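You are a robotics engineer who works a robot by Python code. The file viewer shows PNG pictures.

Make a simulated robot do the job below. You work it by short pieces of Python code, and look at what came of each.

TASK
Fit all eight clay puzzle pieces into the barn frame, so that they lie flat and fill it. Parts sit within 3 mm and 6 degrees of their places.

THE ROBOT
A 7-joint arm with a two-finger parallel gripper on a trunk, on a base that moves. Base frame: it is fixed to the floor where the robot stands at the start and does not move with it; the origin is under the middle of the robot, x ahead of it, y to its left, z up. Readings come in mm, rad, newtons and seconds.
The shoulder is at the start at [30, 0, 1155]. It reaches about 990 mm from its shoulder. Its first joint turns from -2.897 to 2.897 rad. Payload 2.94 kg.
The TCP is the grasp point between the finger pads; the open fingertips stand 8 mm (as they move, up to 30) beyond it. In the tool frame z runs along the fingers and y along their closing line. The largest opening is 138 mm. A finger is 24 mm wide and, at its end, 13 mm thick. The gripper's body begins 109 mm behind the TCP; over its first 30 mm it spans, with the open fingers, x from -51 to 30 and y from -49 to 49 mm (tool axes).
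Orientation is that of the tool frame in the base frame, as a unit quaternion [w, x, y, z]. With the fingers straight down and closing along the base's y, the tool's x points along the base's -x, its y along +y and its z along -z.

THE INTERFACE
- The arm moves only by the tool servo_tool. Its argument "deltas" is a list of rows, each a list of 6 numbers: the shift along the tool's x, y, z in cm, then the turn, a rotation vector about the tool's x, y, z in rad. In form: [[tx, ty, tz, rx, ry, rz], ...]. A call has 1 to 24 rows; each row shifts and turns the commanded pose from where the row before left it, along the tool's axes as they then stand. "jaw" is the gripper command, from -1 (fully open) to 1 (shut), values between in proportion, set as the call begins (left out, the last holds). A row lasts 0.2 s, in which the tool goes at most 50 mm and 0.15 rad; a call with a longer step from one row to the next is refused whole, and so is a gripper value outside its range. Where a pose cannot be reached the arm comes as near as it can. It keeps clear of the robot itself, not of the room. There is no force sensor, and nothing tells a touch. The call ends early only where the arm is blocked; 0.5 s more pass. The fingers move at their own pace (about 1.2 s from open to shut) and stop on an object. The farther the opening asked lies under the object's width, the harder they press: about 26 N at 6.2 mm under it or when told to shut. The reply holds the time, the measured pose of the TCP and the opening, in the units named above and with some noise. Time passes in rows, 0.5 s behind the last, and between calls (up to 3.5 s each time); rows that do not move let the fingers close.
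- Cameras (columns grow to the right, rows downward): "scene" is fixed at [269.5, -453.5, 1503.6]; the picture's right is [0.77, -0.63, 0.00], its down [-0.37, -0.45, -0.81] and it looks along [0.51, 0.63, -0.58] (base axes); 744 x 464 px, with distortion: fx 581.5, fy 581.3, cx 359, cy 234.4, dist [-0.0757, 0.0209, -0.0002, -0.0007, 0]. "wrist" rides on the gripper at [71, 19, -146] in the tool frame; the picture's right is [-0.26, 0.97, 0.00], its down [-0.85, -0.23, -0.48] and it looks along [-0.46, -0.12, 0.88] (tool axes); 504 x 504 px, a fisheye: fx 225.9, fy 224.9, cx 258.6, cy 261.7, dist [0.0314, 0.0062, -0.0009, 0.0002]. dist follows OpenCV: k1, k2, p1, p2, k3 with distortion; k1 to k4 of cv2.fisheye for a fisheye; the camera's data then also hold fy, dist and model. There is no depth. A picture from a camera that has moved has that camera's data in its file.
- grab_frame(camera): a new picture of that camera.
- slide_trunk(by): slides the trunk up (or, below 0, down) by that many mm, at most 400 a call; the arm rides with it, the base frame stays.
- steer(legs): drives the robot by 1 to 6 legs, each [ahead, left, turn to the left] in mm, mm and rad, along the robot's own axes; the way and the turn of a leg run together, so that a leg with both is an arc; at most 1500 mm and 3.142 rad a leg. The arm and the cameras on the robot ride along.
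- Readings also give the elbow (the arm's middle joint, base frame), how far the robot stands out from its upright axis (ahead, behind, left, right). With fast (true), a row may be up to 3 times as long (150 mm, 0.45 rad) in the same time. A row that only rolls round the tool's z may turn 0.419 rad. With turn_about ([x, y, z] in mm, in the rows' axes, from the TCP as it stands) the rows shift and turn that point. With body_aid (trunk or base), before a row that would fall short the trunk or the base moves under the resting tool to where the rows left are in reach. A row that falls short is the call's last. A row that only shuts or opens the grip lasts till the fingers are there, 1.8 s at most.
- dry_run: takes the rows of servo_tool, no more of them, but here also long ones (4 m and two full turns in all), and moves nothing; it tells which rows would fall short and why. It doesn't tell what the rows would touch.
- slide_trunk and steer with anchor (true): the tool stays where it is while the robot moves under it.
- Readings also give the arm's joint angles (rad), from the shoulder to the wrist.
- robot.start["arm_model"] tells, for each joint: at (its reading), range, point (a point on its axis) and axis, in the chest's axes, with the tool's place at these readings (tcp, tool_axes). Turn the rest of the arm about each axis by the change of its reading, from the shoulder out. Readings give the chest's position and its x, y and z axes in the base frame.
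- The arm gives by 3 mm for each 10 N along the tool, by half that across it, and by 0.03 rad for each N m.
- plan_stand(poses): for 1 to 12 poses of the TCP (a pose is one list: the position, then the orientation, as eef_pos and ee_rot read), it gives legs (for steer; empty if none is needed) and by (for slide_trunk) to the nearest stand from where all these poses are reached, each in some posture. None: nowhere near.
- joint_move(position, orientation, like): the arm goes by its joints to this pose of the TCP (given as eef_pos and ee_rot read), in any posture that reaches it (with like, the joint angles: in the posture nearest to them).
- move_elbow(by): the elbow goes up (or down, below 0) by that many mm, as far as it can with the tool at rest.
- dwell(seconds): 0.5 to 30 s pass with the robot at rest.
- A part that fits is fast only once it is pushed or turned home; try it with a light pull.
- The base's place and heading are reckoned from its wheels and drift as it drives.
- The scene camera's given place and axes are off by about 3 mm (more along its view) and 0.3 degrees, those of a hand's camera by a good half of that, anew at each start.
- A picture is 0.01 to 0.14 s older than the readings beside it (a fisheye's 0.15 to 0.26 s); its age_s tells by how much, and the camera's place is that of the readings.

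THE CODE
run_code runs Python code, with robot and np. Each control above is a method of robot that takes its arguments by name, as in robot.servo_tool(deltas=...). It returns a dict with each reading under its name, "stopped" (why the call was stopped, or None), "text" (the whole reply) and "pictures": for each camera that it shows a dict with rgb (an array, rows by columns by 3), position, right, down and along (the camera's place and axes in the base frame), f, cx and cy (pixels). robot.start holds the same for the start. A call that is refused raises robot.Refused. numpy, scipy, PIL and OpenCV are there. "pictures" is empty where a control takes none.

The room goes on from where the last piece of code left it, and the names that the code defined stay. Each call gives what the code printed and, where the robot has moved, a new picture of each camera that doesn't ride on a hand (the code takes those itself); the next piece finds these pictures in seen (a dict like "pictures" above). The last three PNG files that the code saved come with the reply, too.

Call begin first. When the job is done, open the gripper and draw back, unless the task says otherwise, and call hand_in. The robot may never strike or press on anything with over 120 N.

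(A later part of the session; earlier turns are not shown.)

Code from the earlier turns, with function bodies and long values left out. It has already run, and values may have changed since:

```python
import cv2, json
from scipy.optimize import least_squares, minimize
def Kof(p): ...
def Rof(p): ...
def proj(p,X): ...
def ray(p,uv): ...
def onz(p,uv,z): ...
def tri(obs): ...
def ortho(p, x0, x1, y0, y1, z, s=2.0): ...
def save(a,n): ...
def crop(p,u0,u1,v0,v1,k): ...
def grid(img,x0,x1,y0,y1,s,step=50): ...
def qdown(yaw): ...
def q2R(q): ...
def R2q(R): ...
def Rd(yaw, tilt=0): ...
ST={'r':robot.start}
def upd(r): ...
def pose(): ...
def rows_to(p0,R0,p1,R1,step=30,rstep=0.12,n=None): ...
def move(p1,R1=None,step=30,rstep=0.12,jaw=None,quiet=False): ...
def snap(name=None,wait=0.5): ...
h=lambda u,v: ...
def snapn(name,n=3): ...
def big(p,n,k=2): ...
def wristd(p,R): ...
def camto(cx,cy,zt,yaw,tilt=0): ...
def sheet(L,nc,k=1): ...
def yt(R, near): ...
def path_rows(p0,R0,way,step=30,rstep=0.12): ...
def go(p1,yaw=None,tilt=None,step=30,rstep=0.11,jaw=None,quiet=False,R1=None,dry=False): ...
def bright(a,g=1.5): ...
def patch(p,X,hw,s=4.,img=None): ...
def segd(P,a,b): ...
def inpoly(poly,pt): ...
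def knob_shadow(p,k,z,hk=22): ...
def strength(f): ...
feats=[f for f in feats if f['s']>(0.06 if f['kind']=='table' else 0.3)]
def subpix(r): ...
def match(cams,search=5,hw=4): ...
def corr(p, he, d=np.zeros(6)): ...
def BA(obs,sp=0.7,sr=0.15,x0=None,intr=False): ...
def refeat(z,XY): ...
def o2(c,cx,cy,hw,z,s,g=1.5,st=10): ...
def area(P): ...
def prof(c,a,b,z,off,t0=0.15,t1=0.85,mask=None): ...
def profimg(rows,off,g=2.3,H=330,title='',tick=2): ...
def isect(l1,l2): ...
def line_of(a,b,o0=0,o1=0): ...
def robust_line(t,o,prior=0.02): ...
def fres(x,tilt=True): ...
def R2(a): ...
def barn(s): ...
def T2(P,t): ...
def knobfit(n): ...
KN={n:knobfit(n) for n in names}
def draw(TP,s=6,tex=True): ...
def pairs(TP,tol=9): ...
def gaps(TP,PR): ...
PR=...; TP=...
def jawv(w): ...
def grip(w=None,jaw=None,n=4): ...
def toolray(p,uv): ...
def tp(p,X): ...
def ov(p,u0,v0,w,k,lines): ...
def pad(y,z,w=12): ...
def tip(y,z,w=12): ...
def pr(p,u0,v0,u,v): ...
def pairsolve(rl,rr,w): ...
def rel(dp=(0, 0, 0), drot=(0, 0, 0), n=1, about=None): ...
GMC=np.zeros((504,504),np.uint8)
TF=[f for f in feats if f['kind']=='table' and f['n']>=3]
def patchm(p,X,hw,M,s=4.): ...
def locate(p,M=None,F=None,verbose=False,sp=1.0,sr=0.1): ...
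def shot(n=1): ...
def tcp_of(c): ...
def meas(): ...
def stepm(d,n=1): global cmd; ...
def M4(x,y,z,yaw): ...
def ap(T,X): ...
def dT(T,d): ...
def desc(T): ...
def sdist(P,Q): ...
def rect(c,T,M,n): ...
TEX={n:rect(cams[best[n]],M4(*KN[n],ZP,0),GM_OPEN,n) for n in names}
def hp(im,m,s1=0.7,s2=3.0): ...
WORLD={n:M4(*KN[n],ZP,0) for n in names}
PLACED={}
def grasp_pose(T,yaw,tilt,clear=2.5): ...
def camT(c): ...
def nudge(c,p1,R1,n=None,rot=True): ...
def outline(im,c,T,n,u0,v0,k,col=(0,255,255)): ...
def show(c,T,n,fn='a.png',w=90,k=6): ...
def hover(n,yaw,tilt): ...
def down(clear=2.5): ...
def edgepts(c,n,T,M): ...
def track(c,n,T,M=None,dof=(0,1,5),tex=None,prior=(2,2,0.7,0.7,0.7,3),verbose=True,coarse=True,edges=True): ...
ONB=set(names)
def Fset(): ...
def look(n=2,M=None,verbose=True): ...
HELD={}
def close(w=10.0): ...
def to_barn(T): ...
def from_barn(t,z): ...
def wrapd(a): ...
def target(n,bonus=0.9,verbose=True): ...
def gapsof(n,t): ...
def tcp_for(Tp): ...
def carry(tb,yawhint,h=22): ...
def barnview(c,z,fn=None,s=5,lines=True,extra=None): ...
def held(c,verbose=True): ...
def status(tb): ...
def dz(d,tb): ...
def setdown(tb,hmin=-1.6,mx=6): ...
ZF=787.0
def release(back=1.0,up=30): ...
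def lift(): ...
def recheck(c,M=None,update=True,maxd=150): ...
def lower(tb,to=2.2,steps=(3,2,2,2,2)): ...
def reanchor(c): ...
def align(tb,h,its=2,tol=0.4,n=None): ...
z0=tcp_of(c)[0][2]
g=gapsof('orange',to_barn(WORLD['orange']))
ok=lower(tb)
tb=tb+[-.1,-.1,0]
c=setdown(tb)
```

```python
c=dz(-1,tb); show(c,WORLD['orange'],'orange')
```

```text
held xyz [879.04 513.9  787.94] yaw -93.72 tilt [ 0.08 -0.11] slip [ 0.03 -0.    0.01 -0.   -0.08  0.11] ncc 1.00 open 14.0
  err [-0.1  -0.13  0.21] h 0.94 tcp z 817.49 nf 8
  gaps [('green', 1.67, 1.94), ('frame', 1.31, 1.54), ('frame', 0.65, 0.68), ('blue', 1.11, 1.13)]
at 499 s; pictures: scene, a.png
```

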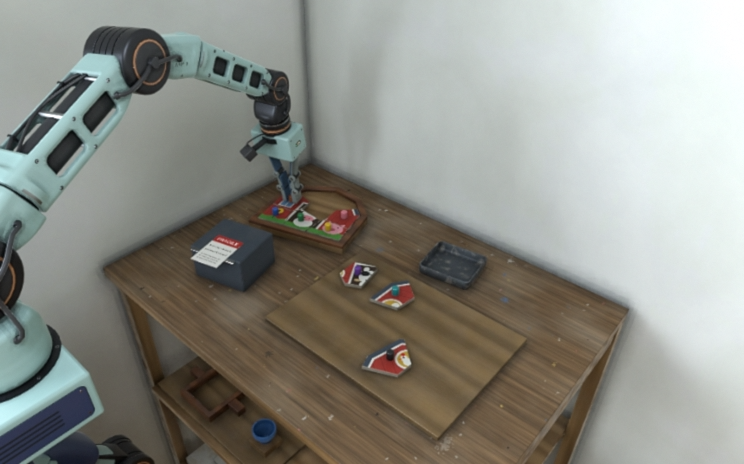

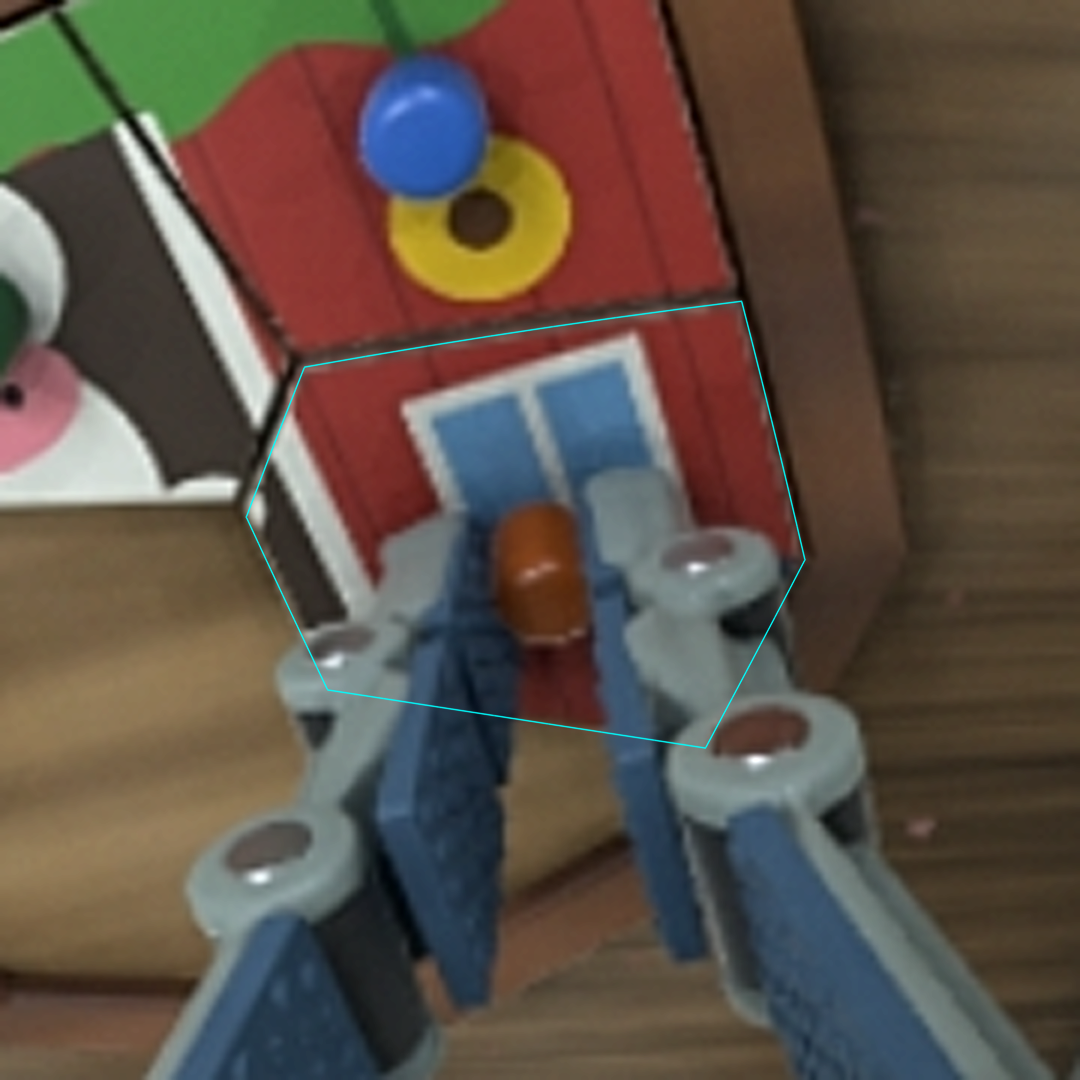

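```python
def setdown(tb,mx=6):
    z0=WORLD[HELD['n']][2,3]-ZF; k=0
    for i in range(mx):
        c=dz(-1,tb); k+=1; h=WORLD[HELD['n']][2,3]-ZF; lag=h-(z0-k); print('  lag %.2f'%lag)
        if (lag>0.6 and h<0.7) or lag>1.7 or h<-0.6: break
    return c
c=setdown(tb)
assert abs(WORLD['orange'][2,3]-ZF)<0.9
c=release(up=45)
def survey(vs=((850,440,880,18,14),(880,450,860,-70,0)),update=True):
    out=[]; est={n:[] for n in PLACED}
    for v in vs:
        p,R=camto(*v); assert wristd(p,R)<700; go(p,v[3],v[4],quiet=True); p=snapn('tmp',3); c=locate(p,F=TF+[f for f in feats if f['kind'] in ONB and f['n']>=3],verbose=True); ST['c']=c; out.append(c)
        for n in PLACED:
            T0=from_barn(PLACED[n],ZF+0.2); im,m=rect(c,T0,GMC,n)
            if m.sum()<0.55*TEX[n][1].sum(): continue
            T=track(c,n,T0,verbose=False); t=to_barn(T); t[2]=TP[n][2]+wrapd(t[2]-TP[n][2]); nc=ST['ncc']
            T6=track(c,n,T,dof=range(6),verbose=False,coarse=False,prior=(2,2,2,2,2,3))
            print('  ',n,'chg',(t-PLACED[n]).round(2),'vs nom',(t-TP[n]).round(2),'ncc %.2f'%nc,'z %.2f'%T6[2,3],'tilt',np.degrees(T6[:2,2]).round(1))
            if nc>0.85: est[n].append(t)
    if update:
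        for n in est:
            if est[n]: PLACED[n]=np.mean(est[n],0); WORLD[n]=from_barn(PLACED[n],ZF)
    return out
PF=[]
def makePF(cs):
    PF.clear()
    for f in feats:
        n=f['kind']
        if n in PLACED and f['n']>=3:
            X=ap(from_barn(PLACED[n],ZF+0.2),f['X'][:2]-KN[n]); k=WORLD[n][:2,3]
            for c in sorted(cs,key=lambda c:np.linalg.norm(c['position'][:2]-X[:2])):
                a,b=knob_shadow(c,k,ZF,17); im,m=patchm(c,X,4,GMC)
                if m.min()>0 and segd(X[:2],a,b)>12:
                    PF.append(dict(X=X,t=cv2.GaussianBlur(im,(0,0),2),kind=n)); break
    print(len(PF),'piece features')
def Fset(): return TF+[f for f in feats if f['kind'] in ONB and f['n']>=3]+PF
cs=survey(); makePF(cs); barnview(cs[1],ZF,'a.png')
```

```text
held xyz [879.01 513.88 787.59] yaw -93.70 tilt [-0.07 -0.12] slip [ 0.03  0.01  0.04 -0.01 -0.21  0.14] ncc 1.00 open 14.0
  err [-0.13 -0.13  0.23] h 0.59 tcp z 817.10 nf 8
  gaps [('green', 1.65, 1.91), ('frame', 1.32, 1.57), ('frame', 0.65, 0.7), ('blue', 1.07, 1.11)]
  lag 0.65
opening 17.3 [874.4, 513.7, 816.5]
opening 25.9 [874.4, 513.7, 816.5]
locate n 17 res 0.09 d [-0.17  0.14  0.52 -0.05  0.05  0.02]
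track orange xyz [879.21 513.91 787.  ] yaw -93.67 tilt [0. 0.] d [0.19 0.03 0.   0.   0.   0.02] ncc 0.99 sd [0.02 0.01 0.04] edges [(1, 17, -0.4), (2, 17, -0.65), (3, 4, 0.13)]
track orange xyz [878.95 513.89 787.54] yaw -93.70 tilt [0.15 0.09] d [-0.25 -0.02  0.54 -0.09  0.15 -0.03] ncc 0.99 sd [0.05 0.01 0.09 0.12 0.13 0.05] edges [(1, 17, -0.5), (2, 17, -0.7), (3, 4, 0.07)]
placed orange vs nominal [-0.01  0.2   0.25]
  gaps [('green', 1.74, 1.99), ('frame', 1.24, 1.5), ('frame', 0.7, 0.76), ('blue', 1.25, 1.31)]
locate n 20 res 0.15 d [-0.49 -1.01  0.42  0.02 -0.    0.04]
   blue chg [-0.02  0.04  0.02] vs nom [-0.33  0.35  0.2 ] ncc 0.98 z 787.17 tilt [ 0.4 -0.4]
   yellow chg [ 0.12 -0.07 -0.01] vs nom [-0.38 -0.68  0.22] ncc 0.99 z 787.32 tilt [-0.   0.3]
   green chg [ 0.03  0.05 -0.02] vs nom [-0.69  0.03 -0.11] ncc 0.99 z 787.17 tilt [-0.7 -0.1]
   pink chg [-0.05 -0.02 -0.07] vs nom [-0.04 -0.7   0.31] ncc 0.98 z 787.12 tilt [-0.2  0.2]
   orange chg [-0.03  0.15  0.03] vs nom [-0.04  0.35  0.28] ncc 0.99 z 787.13 tilt [ 0.3 -0.4]
locate n 25 res 0.17 d [-1.27 -0.31 -0.57  0.14  0.17  0.  ]
   blue chg [-0.2  -0.04 -0.01] vs nom [-0.51  0.26  0.17] ncc 0.97 z 787.80 tilt [0.1 0.2]
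   green chg [-0.17  0.01 -0.02] vs nom [-0.89 -0.01 -0.11] ncc 0.99 z 787.14 tilt [-0.3  0.2]
   pink chg [-0.04  0.08 -0.1 ] vs nom [-0.03 -0.6   0.28] ncc 0.98 z 785.41 tilt [-2.1 -0.2]
   orange chg [-0.11  0.12  0.12] vs nom [-0.12  0.33  0.37] ncc 0.99 z 787.32 tilt [-0.3 -0.4]
32 piece features
at 514 s; pictures: scene, a.png
```

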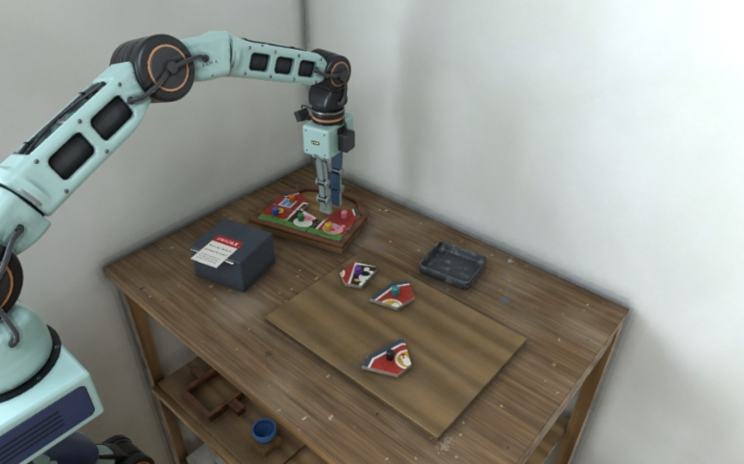

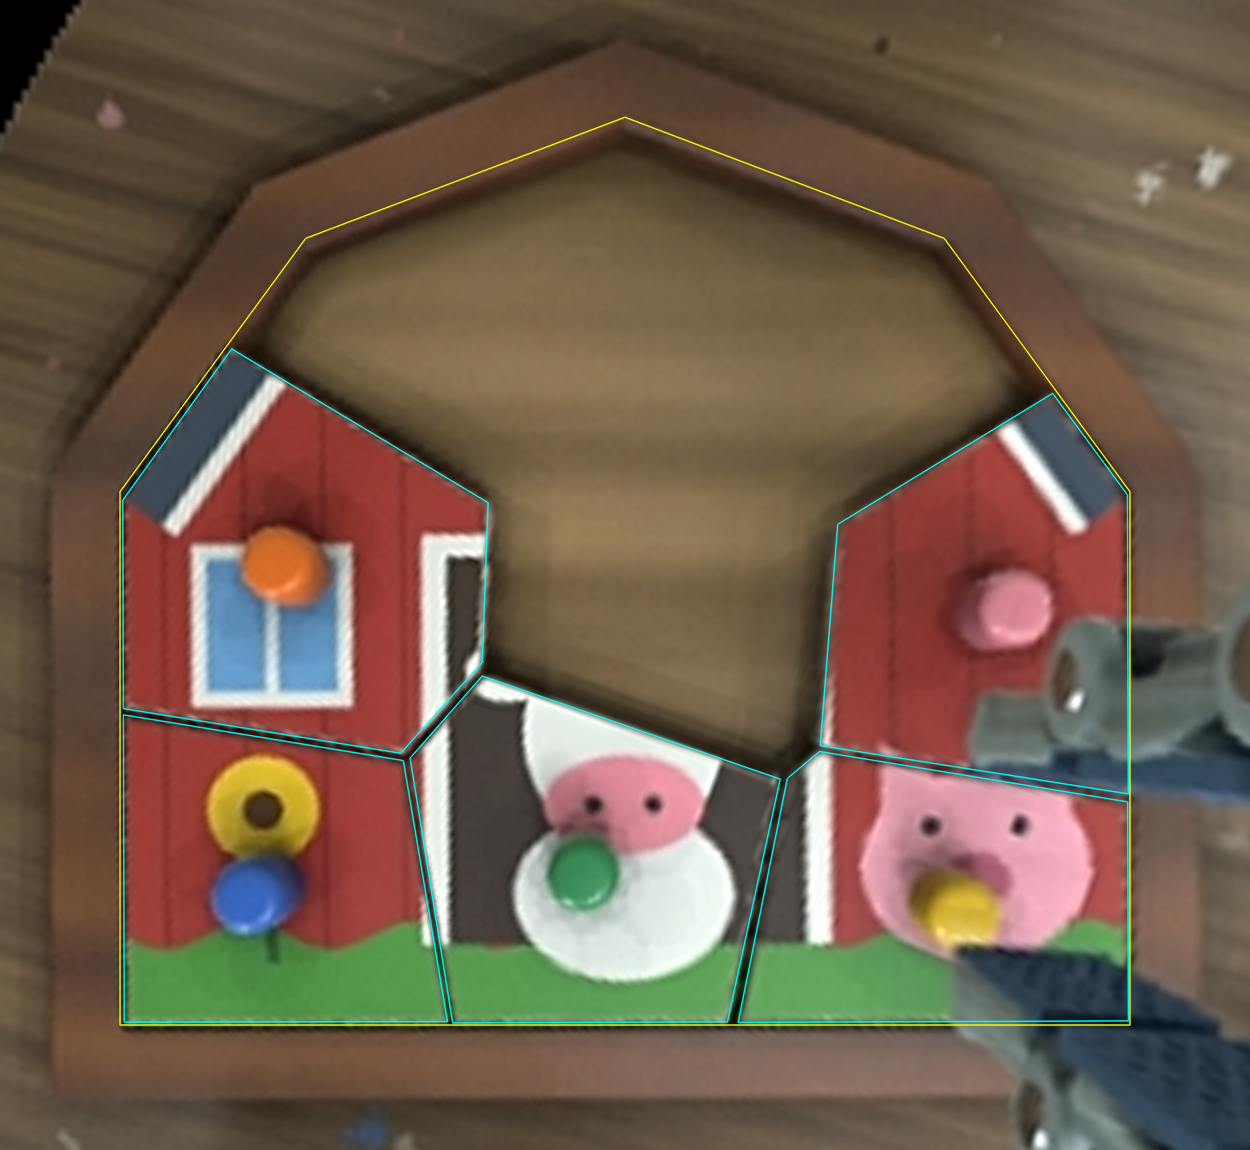

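```python
def hover(n,yaw,tilt):
    pg,Rg=grasp_pose(WORLD[n],yaw,tilt,1.2); print('wrist',wristd(pg,Rg).round(),wristd(pg+[0,0,75],Rg).round())
    assert wristd(pg+[0,0,75],Rg)<700
    p=pose()[0]
    if p[2]<875: go([p[0],p[1],880],quiet=True)
    go([pg[0],pg[1],885],yaw,tilt,jaw=jawv(28)); go(pg+[0,0,26],yaw,tilt,step=15)
    c=look(); WORLD[n]=track(c,n,WORLD[n]); ST['g']=(n,yaw,tilt); return c
c=hover('black',60,17); c=down(1.2); show(c,WORLD['black'],'black')
```

```text
wrist 538.0 541.0
at [731.    9.4 885.5] err [ 2.  -2.5  0.5] [ 0.12 -0.2   0.06] open 27.6 q [0.97, 0.702, 0.363, 1.604, 0.093, 0.871, -1.641] elb [417.8, 48.6, 1337.2]
at [727.5  13.6 837.9] err [-1.5  1.7  0.3] [ 0.05  0.17 -0.05] open 27.6 q [0.955, 0.775, 0.346, 1.634, 0.077, 0.773, -1.644] elb [431.5, 37.7, 1321.8]
locate n 18 res 0.15 d [ 0.72 -0.14  1.14  0.07 -0.12  0.09]
track black xyz [732.11  17.14 781.39] yaw -0.06 tilt [0. 0.] d [ 0.12 -0.21  0.    0.    0.   -0.06] ncc 0.99 sd [0.02 0.01 0.04] edges [(1, 8, -0.33), (2, 25, -0.29), (3, 8, -0.27), (4, 10, 0.13)]
nudge [  0.4   -2.44 -20.75] [ 0.16 -0.15  0.19]
locate n 14 res 0.11 d [ 0.74  0.1  -0.55 -0.1  -0.03  0.06]
track black xyz [732.1   17.17 781.39] yaw -0.02 tilt [0. 0.] d [-0.01  0.03  0.    0.    0.    0.04] ncc 0.99 sd [0.03 0.02 0.07] edges [(1, 8, -0.36), (2, 21, -0.32), (3, 8, -0.24), (4, 3, 0.12)]
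nudge [-0.83  0.38 -4.78] [-0.3   0.16  0.15]
locate n 12 res 0.13 d [ 0.1   0.34  0.05 -0.09 -0.05  0.16]
track black xyz [732.16  17.13 781.39] yaw -0.06 tilt [0. 0.] d [ 0.06 -0.03  0.    0.    0.   -0.04] ncc 0.99 sd [0.04 0.03 0.08] edges [(1, 5, -0.4), (2, 22, -0.29), (3, 8, -0.3)]
off in tool axes [-0.3   0.1   0.34] rot [-0.21  0.2  -0.28]
at 526 s; pictures: scene, a.png
```

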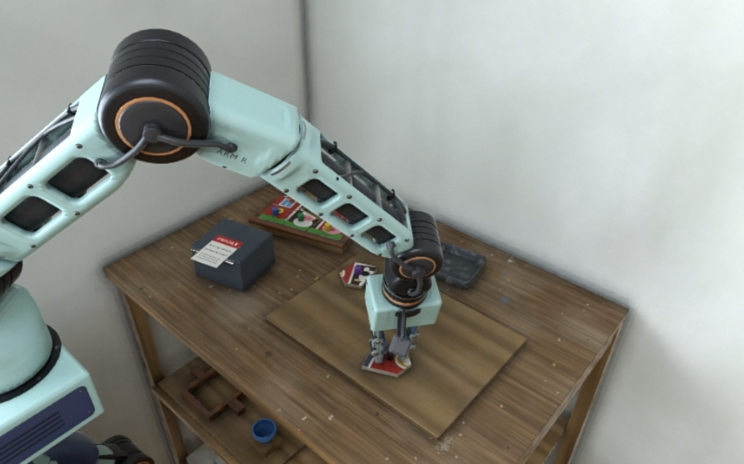

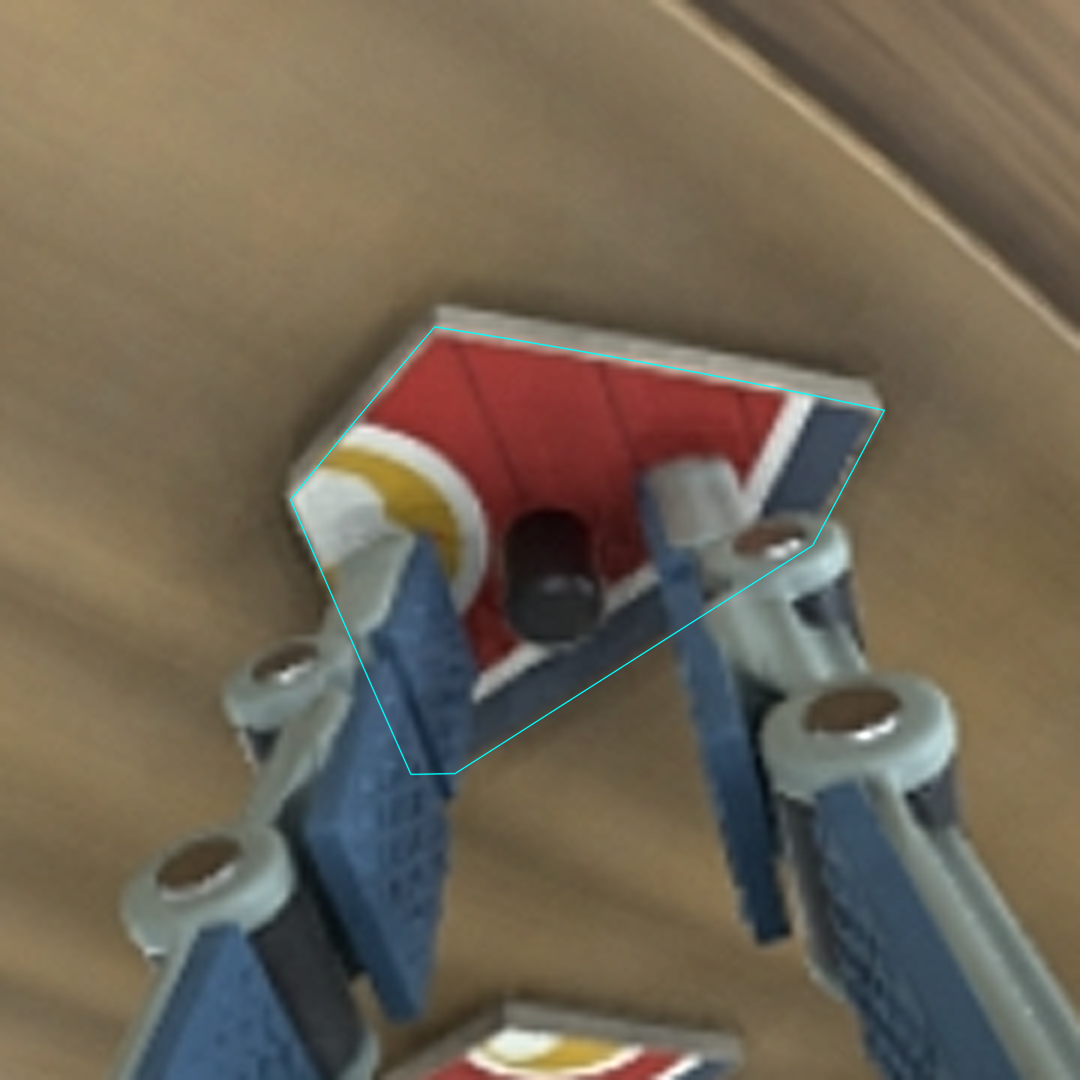

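```python
def entry(n,tb):
    Q=[q for q in PR if n in (q[0],q[2]) and all(m in PLACED or m in('frame',n) for m in (q[0],q[2]))]; fr=np.array([q[2]=='frame' for q in Q])
    def r(t):
        d=dict(TP); d.update(PLACED); d[n]=t; return np.r_[np.exp(-(gaps(d,Q)+0.2*fr[:,None]-1)/0.5).ravel(),(t-tb)*0.12]
    t=least_squares(r,tb).x; print('entry',(t-tb).round(2)); gapsof(n,t); return t
c=close(); c=lift()
tb=target('black'); te=entry('black',tb); c=carry(te,21,h=30); recheck(c,update=False); reanchor(c)
c=align(te,10.5,its=4,tol=0.4); show(c,WORLD['black'],'black')
```

```text
opening 16.8 [728.3, 12.3, 811.6]
opening 14.0 [728.3, 12.3, 811.5]
locate n 12 res 0.13 d [ 0.1   0.25  0.1  -0.1  -0.05  0.16]
track black xyz [732.13  17.11 781.39] yaw -0.06 tilt [0. 0.] d [-0.03 -0.02  0.    0.    0.    0.  ] ncc 0.99 sd [0.04 0.03 0.08] edges [(1, 8, -0.31), (2, 22, -0.3), (3, 8, -0.3), (4, 5, 0.17)]
track black xyz [731.94  16.87 781.72] yaw -0.11 tilt [-0.04  0.28] d [-0.19 -0.24  0.32 -0.28 -0.04 -0.05] ncc 0.99 sd [0.11 0.14 0.18 0.23 0.26 0.14] edges [(1, 8, -0.31), (2, 22, -0.37), (3, 8, -0.35), (4, 5, 0.07)]
knob in tool [ 0.18 -0.17 20.72]
locate n 15 res 0.15 d [-1.02  0.32  0.83  0.01 -0.04  0.12]
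held xyz [731.61  16.42 800.9 ] yaw -0.07 tilt [0.05 0.03] slip [ 0.03  0.02 -0.04 -0.    0.01 -0.02] ncc 1.00 open 14.0
target black [143.11  28.27 -63.44] vs nominal [0.47 0.18 0.27]
  gaps [('frame', 0.34, 1.03), ('frame', 0.47, 0.79), ('orange', 1.57, 1.03), ('frame', 0.43, 0.4)]
entry [-3.19 -6.   -0.08]
  gaps [('frame', 5.51, 6.1), ('frame', 7.18, 7.47), ('orange', 1.97, 1.34), ('frame', 1.31, 1.28)]
tcp [936.3 493.1 846.9] (np.float64(21.6374176689072), np.float64(16.822563668396942)) wrist 674.0 677.0
at [936.1 493.4 889. ] err [-0.2  0.3 -1. ] [-0.1  -0.32 -0.08] open 14.0 q [-0.211, 1.061, -0.017, 0.843, 0.024, 0.939, -0.024] elb [542.6, 343.1, 1231.9]
at [936.8 493.  847.2] err [ 0.5 -0.1  0.3] [0.24 0.22 0.09] open 14.0 q [-0.204, 1.119, -0.01, 0.852, 0.028, 0.878, -0.033] elb [552.3, 341.5, 1213.1]
locate n 47 res 0.12 d [-0.62  0.14 -1.75 -0.09 -0.02 -0.05]
held xyz [942.62 494.21 816.87] yaw -38.96 tilt [ 0.04 -0.22] slip [ 0.11 -0.02 -0.11 -0.06 -0.11 -0.13] ncc 1.00 open 14.0
  recheck blue [0.04 0.01 0.03] ncc 0.99
  recheck yellow [-0.05 -0.14  0.03] ncc 0.99
  recheck green [ 0.07 -0.07 -0.02] ncc 0.99
  recheck pink [ 0.03 -0.25 -0.08] ncc 0.98
  recheck orange [ 0.06 -0.02  0.01] ncc 0.99
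track black xyz [942.5  494.18 816.98] yaw -38.88 tilt [ 0.15 -0.28] d [-0.01 -0.05  0.    0.    0.   -0.06] ncc 0.99 sd [0.03 0.04 0.08] edges [(1, 5, -0.34), (2, 21, -0.35), (3, 6, -0.31), (4, 3, 0.3)]
nudge [ -0.72   0.98 -19.48] [0. 0. 0.]
held xyz [942.21 495.66 797.77] yaw -38.91 tilt [ 0.12 -0.26] slip [ 0.08  0.01 -0.07 -0.02 -0.04 -0.04] ncc 1.00 open 14.0
  err [ 0.6   0.27 -0.13] h 10.77 nf 39 res 0.12
  gaps [('frame', 4.95, 5.37), ('frame', 6.58, 6.81), ('orange', 2.43, 1.67), ('frame', 0.89, 0.85)]
nudge [-0.3  -0.35  0.  ] [0. 0. 0.]
held xyz [941.55 494.89 797.64] yaw -38.89 tilt [ 0.19 -0.24] slip [-0.02 -0.01  0.03 -0.02  0.   -0.01] ncc 1.00 open 14.0
  err [-0.32 -0.15 -0.11] h 10.64 nf 38 res 0.09
  gaps [('frame', 5.94, 6.39), ('frame', 7.47, 7.71), ('orange', 1.85, 1.1), ('frame', 1.6, 1.55)]
at 544 s; pictures: scene, a.png
```

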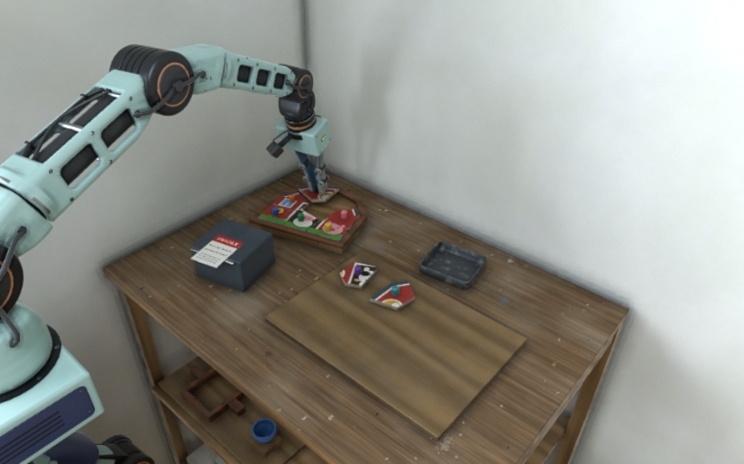

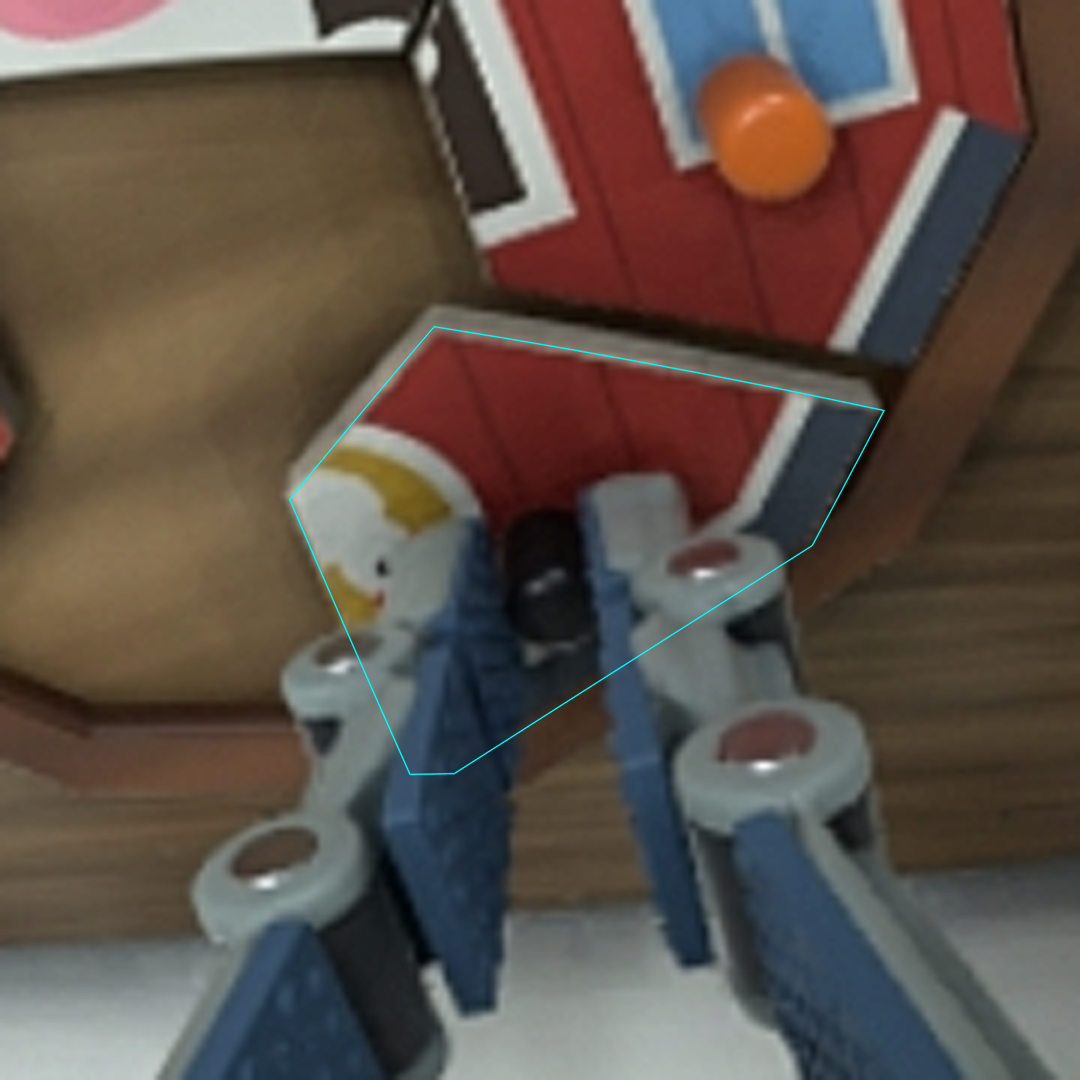

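```python
ok=lower(te); assert ok
c=align((te+2*tb)/3,2,its=1)
tb=tb+[-.15,-.1,0]; c=align(tb,2,its=4); show(c,WORLD['black'],'black')
```

```text
held xyz [941.57 494.92 794.71] yaw -38.88 tilt [ 0.23 -0.24] slip [-0.01 -0.   -0.01 -0.04  0.06 -0.  ] ncc 1.00 open 14.0
  err [-0.29 -0.13 -0.1 ] h 7.71 tcp z 824.61 nf 40
  gaps [('frame', 5.9, 6.37), ('frame', 7.44, 7.69), ('orange', 1.86, 1.13), ('frame', 1.57, 1.53)]
held xyz [941.63 494.91 792.97] yaw -38.90 tilt [ 0.19 -0.23] slip [ 0.02  0.   -0.03 -0.05  0.03 -0.02] ncc 1.00 open 14.0
  err [-0.24 -0.16 -0.12] h 5.97 tcp z 822.88 nf 40
  gaps [('frame', 5.88, 6.32), ('frame', 7.43, 7.67), ('orange', 1.93, 1.18), ('frame', 1.52, 1.47)]
held xyz [941.66 494.92 790.76] yaw -38.87 tilt [ 0.2  -0.27] slip [-0.   -0.01 -0.01 -0.01  0.04  0.01] ncc 1.00 open 14.0
  err [-0.21 -0.17 -0.09] h 3.76 tcp z 820.66 nf 41
  gaps [('frame', 5.83, 6.31), ('frame', 7.43, 7.67), ('orange', 1.93, 1.21), ('frame', 1.48, 1.44)]
held xyz [941.72 494.98 789.58] yaw -38.86 tilt [ 0.2  -0.24] slip [-0.01 -0.01  0.01 -0.02  0.01  0.01] ncc 1.00 open 14.0
  err [-0.13 -0.14 -0.08] h 2.58 tcp z 819.47 nf 39
  gaps [('frame', 5.74, 6.22), ('frame', 7.36, 7.61), ('orange', 1.99, 1.27), ('frame', 1.41, 1.37)]
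nudge [0.32 4.7  0.  ] [0. 0. 0.]
held xyz [941.49 500.   789.78] yaw -38.85 tilt [ 0.24 -0.23] slip [-0.01  0.   -0.02 -0.05  0.07  0.02] ncc 1.00 open 14.0
  err [-0.37  0.52 -0.13] h 2.78 nf 40 res 0.12
  gaps [('frame', 2.32, 2.82), ('frame', 2.49, 2.74), ('orange', 1.2, 0.5), ('frame', 1.29, 1.25)]
nudge [ 0.59  1.79 -0.78] [0. 0. 0.]
held xyz [942.06 501.61 788.77] yaw -38.84 tilt [ 0.17 -0.21] slip [-0.02 -0.    0.01 -0.04  0.02  0.02] ncc 1.00 open 14.0
  err [-0.09 -0.15 -0.14] h 1.77 nf 40 res 0.12
  gaps [('frame', 0.76, 1.27), ('frame', 0.79, 1.05), ('orange', 1.59, 0.9), ('frame', 0.61, 0.57)]
at 554 s; pictures: scene, a.png
```

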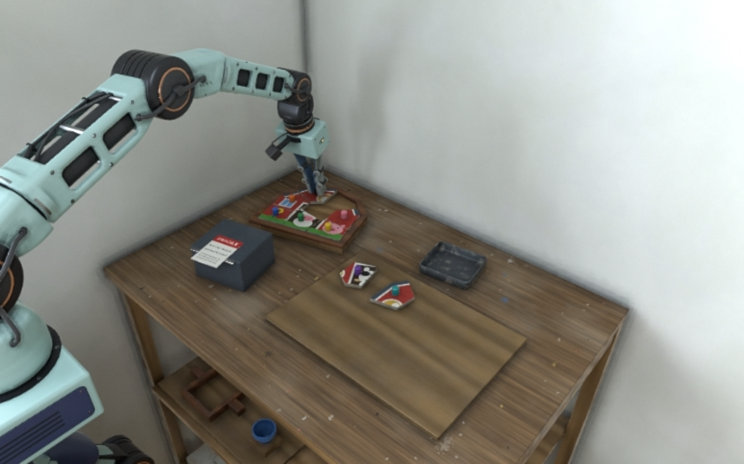

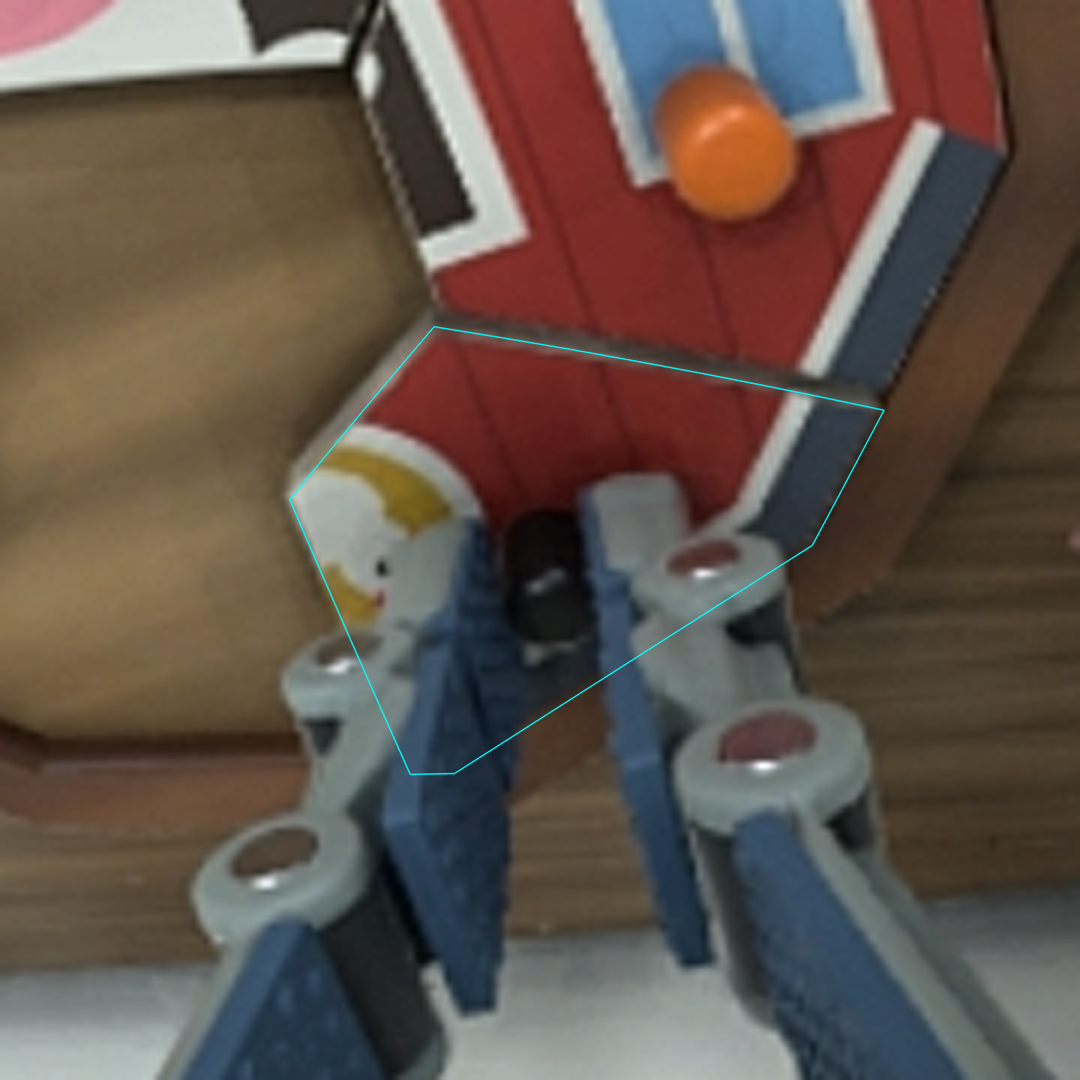

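```python
tb=tb+[.1,.35,0]; c=align(tb,1.8,its=3,tol=0.3)
```

```text
nudge [-0.04  0.54  0.  ] [0. 0. 0.]
held xyz [942.05 501.6  788.77] yaw -38.78 tilt [ 0.2  -0.26] slip [-0.03  0.01  0.01 -0.01  0.05  0.08] ncc 1.00 open 14.0
  err [-0.2  -0.52 -0.09] h 1.77 nf 39 res 0.10
  gaps [('frame', 0.73, 1.31), ('frame', 0.82, 1.11), ('orange', 1.55, 0.92), ('frame', 0.59, 0.56)]
nudge [-0.02  0.39  0.  ] [0. 0. 0.]
held xyz [942.02 502.24 788.74] yaw -38.80 tilt [ 0.14 -0.12] slip [-0.01 -0.03  0.01 -0.06 -0.    0.03] ncc 1.00 open 14.0
  err [ 0.04  0.09 -0.1 ] h 1.74 nf 40 res 0.12
  gaps [('frame', 0.3, 0.87), ('frame', 0.19, 0.47), ('orange', 1.45, 0.81), ('frame', 0.59, 0.55)]
at 557 s; pictures: scene
```

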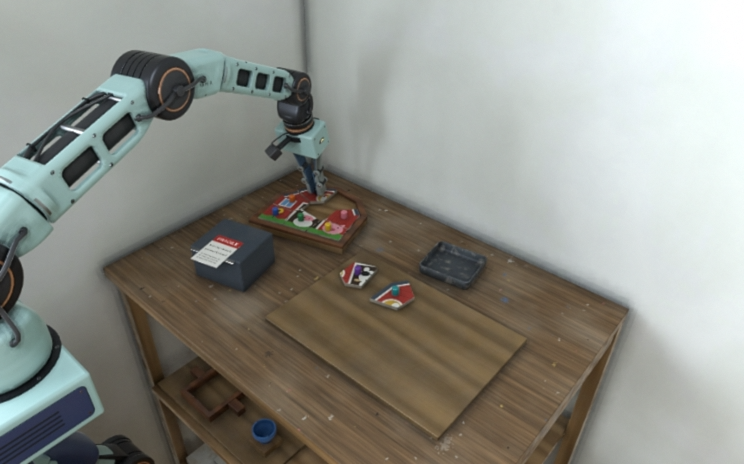

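```python
c=setdown(tb)
assert abs(WORLD['black'][2,3]-ZF)<0.9
c=release(up=45)
cs=survey(((860,440,880,18,15),(895,440,860,-80,0))); makePF(cs); barnview(cs[1],ZF,'b.png')
c=hover('teal',110,17); c=down(1.2); show(c,WORLD['teal'],'teal')
```

```text
held xyz [941.89 502.32 787.63] yaw -38.75 tilt [ 0.24 -0.17] slip [ 0.01 -0.02 -0.02 -0.11  0.06  0.07] ncc 1.00 open 14.0
  err [-0.04  0.21 -0.06] h 0.63 tcp z 817.54 nf 38
  gaps [('frame', 0.31, 0.92), ('frame', 0.15, 0.44), ('orange', 1.29, 0.69), ('frame', 0.7, 0.67)]
  lag -0.11
held xyz [942.04 502.29 787.38] yaw -38.70 tilt [ 0.06 -0.14] slip [ 0.01 -0.01 -0.02 -0.06  0.    0.15] ncc 1.00 open 14.0
  err [ 0.08  0.12 -0.  ] h 0.38 tcp z 817.29 nf 39
  gaps [('frame', 0.19, 0.87), ('frame', 0.16, 0.48), ('orange', 1.4, 0.86), ('frame', 0.53, 0.51)]
  lag 0.64
opening 17.2 [936.3, 501.0, 816.4]
opening 26.2 [936.3, 501.0, 816.4]
locate n 47 res 0.11 d [-0.37 -0.6   0.51 -0.04 -0.    0.07]
track black xyz [942.17 502.29 787.  ] yaw -38.65 tilt [0. 0.] d [0.13 0.   0.   0.   0.   0.05] ncc 0.99 sd [0.02 0.01 0.03] edges [(0, 6, -0.01), (1, 8, -0.1), (2, 22, -0.68), (3, 8, -0.21), (4, 10, 0.16)]
track black xyz [941.54 502.19 787.95] yaw -38.51 tilt [0.11 0.09] d [-0.63 -0.1   0.95 -0.09  0.11  0.14] ncc 0.99 sd [0.12 0.02 0.17 0.16 0.1  0.09] edges [(0, 6, -0.02), (1, 8, -0.17), (2, 18, -0.95), (3, 8, -0.37), (4, 10, 0.04)]
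placed black vs nominal [0.62 0.5  0.32]
  gaps [('frame', 0.06, 0.8), ('frame', 0.14, 0.48), ('orange', 1.5, 1.01), ('frame', 0.38, 0.37)]
Traceback (most recent call last):
  File "code66", line 5, in <module>
    cs=survey(((860,440,880,18,15),(895,440,860,-80,0))); makePF(cs); barnview(cs[1],ZF,'b.png')
  File "code61", line 14, in survey
    p,R=camto(*v); assert wristd(p,R)<700; go(p,v[3],v[4],quiet=True); p=snapn('tmp',3); c=locate(p,F=TF+[f for f in feats if f['kind'] in ONB and f['n']>=3],verbose=True); ST['c']=c; out.append(c)
                          ^^^^^^^^^^^^^^^
AssertionError
at 567 s; pictures: scene
```

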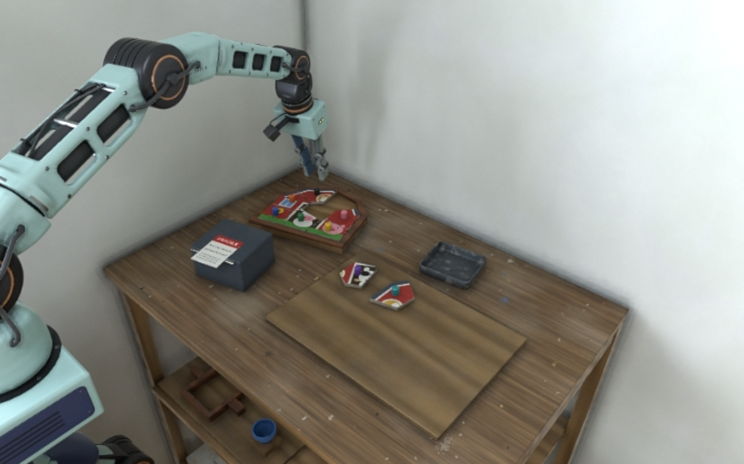

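```python
SV=((845,440,875,18,16),(900,450,860,-85,0))
for v in SV: print(wristd(*camto(*v)))
cs=survey(SV); makePF(cs); barnview(cs[1],ZF,'b.png')
c=hover('teal',110,17); c=down(1.2); show(c,WORLD['teal'],'teal')
```

```text
683.9454058848274
673.5970516679959
locate n 17 res 0.10 d [ 0.64 -0.71  0.82 -0.05  0.05 -0.06]
   blue chg [0.07 0.21 0.01] vs nom [-0.36  0.51  0.2 ] ncc 0.98 z 787.18 tilt [ 0.1 -0.2]
   yellow chg [-0.02  0.25  0.01] vs nom [-0.4  -0.43  0.23] ncc 0.99 z 787.11 tilt [-0.2  0.3]
   green chg [0.07 0.23 0.01] vs nom [-0.72  0.24 -0.1 ] ncc 0.99 z 786.99 tilt [-0.4 -0.1]
   pink chg [-0.02  0.17 -0.04] vs nom [-0.05 -0.48  0.26] ncc 0.98 z 787.04 tilt [-0.3  0.2]
   orange chg [-0.02  0.2  -0.04] vs nom [-0.1   0.54  0.28] ncc 0.99 z 787.05 tilt [ 0.3 -0.4]
   black chg [-0.16  0.26  0.04] vs nom [0.46 0.75 0.36] ncc 0.99 z 787.89 tilt [0.2 0.3]
locate n 24 res 0.18 d [-0.53  0.57 -0.11  0.15  0.04  0.09]
   blue chg [-0.15 -0.03 -0.03] vs nom [-0.57  0.27  0.16] ncc 0.97 z 787.49 tilt [ 0.3 -0. ]
   green chg [-0.14  0.02 -0.  ] vs nom [-0.93  0.02 -0.11] ncc 0.99 z 787.28 tilt [0.1 0.2]
   pink chg [0.02 0.07 0.  ] vs nom [-0.01 -0.58  0.3 ] ncc 0.98 z 786.18 tilt [-2.3 -1. ]
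   orange chg [-0.12 -0.02 -0.01] vs nom [-0.2   0.32  0.31] ncc 0.99 z 787.32 tilt [-0.2 -0.2]
   black chg [-0.12  0.09  0.15] vs nom [0.5  0.58 0.47] ncc 0.99 z 787.92 tilt [0.3 0.4]
39 piece features
wrist 669.0 671.0
at [848.9 125.5 884. ] err [-0.9  1.5 -1. ] [ 0.22 -0.3  -0.13] open 28.2 q [0.634, 1.086, 0.499, 0.899, -0.182, 1.374, -2.063] elb [535.2, 88.7, 1225.6]
at [849.8 123.2 837.8] err [ 0.  -0.8  0.2] [-0.18  0.14 -0.21] open 28.2 q [0.625, 1.154, 0.48, 0.897, -0.197, 1.312, -2.072] elb [543.9, 90.0, 1203.9]
locate n 9 res 0.16 d [ 0.01 -1.06  0.92 -0.07 -0.13  0.01]
track teal xyz [847.57 129.8  781.39] yaw -0.06 tilt [0. 0.] d [ 0.01 -0.04  0.    0.    0.   -0.06] ncc 0.99 sd [0.03 0.02 0.04] edges [(1, 10, -0.06), (2, 16, -0.38), (3, 17, -0.54)]
nudge [ -0.21   0.2  -20.13] [ 0.08 -0.01  0.26]
locate n 2 res 0.04 d [ 0.3  -0.24 -0.36  0.01  0.    0.01]
track teal xyz [847.18 129.4  781.39] yaw 0.12 tilt [0. 0.] d [-0.39 -0.4   0.    0.    0.    0.17] ncc 0.97 sd [0.05 0.04 0.09] edges [(1, 9, -0.1), (2, 16, -0.27), (3, 16, -0.36)]
nudge [-0.53  0.22 -5.72] [ 0.1  -0.06 -0.3 ]
locate n 2 res 0.03 d [-0.34 -0.49 -0.13  0.03 -0.02 -0.01]
track teal xyz [847.06 129.56 781.39] yaw 0.31 tilt [0. 0.] d [-0.13  0.16  0.    0.    0.    0.19] ncc 0.96 sd [0.06 0.06 0.12] edges [(1, 6, 0.07), (2, 16, -0.37), (3, 16, -0.32)]
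off in tool axes [-0.79  0.    0.15] rot [-0.06  0.09  0.3 ]
at 589 s; pictures: scene, b.png, a.png
```

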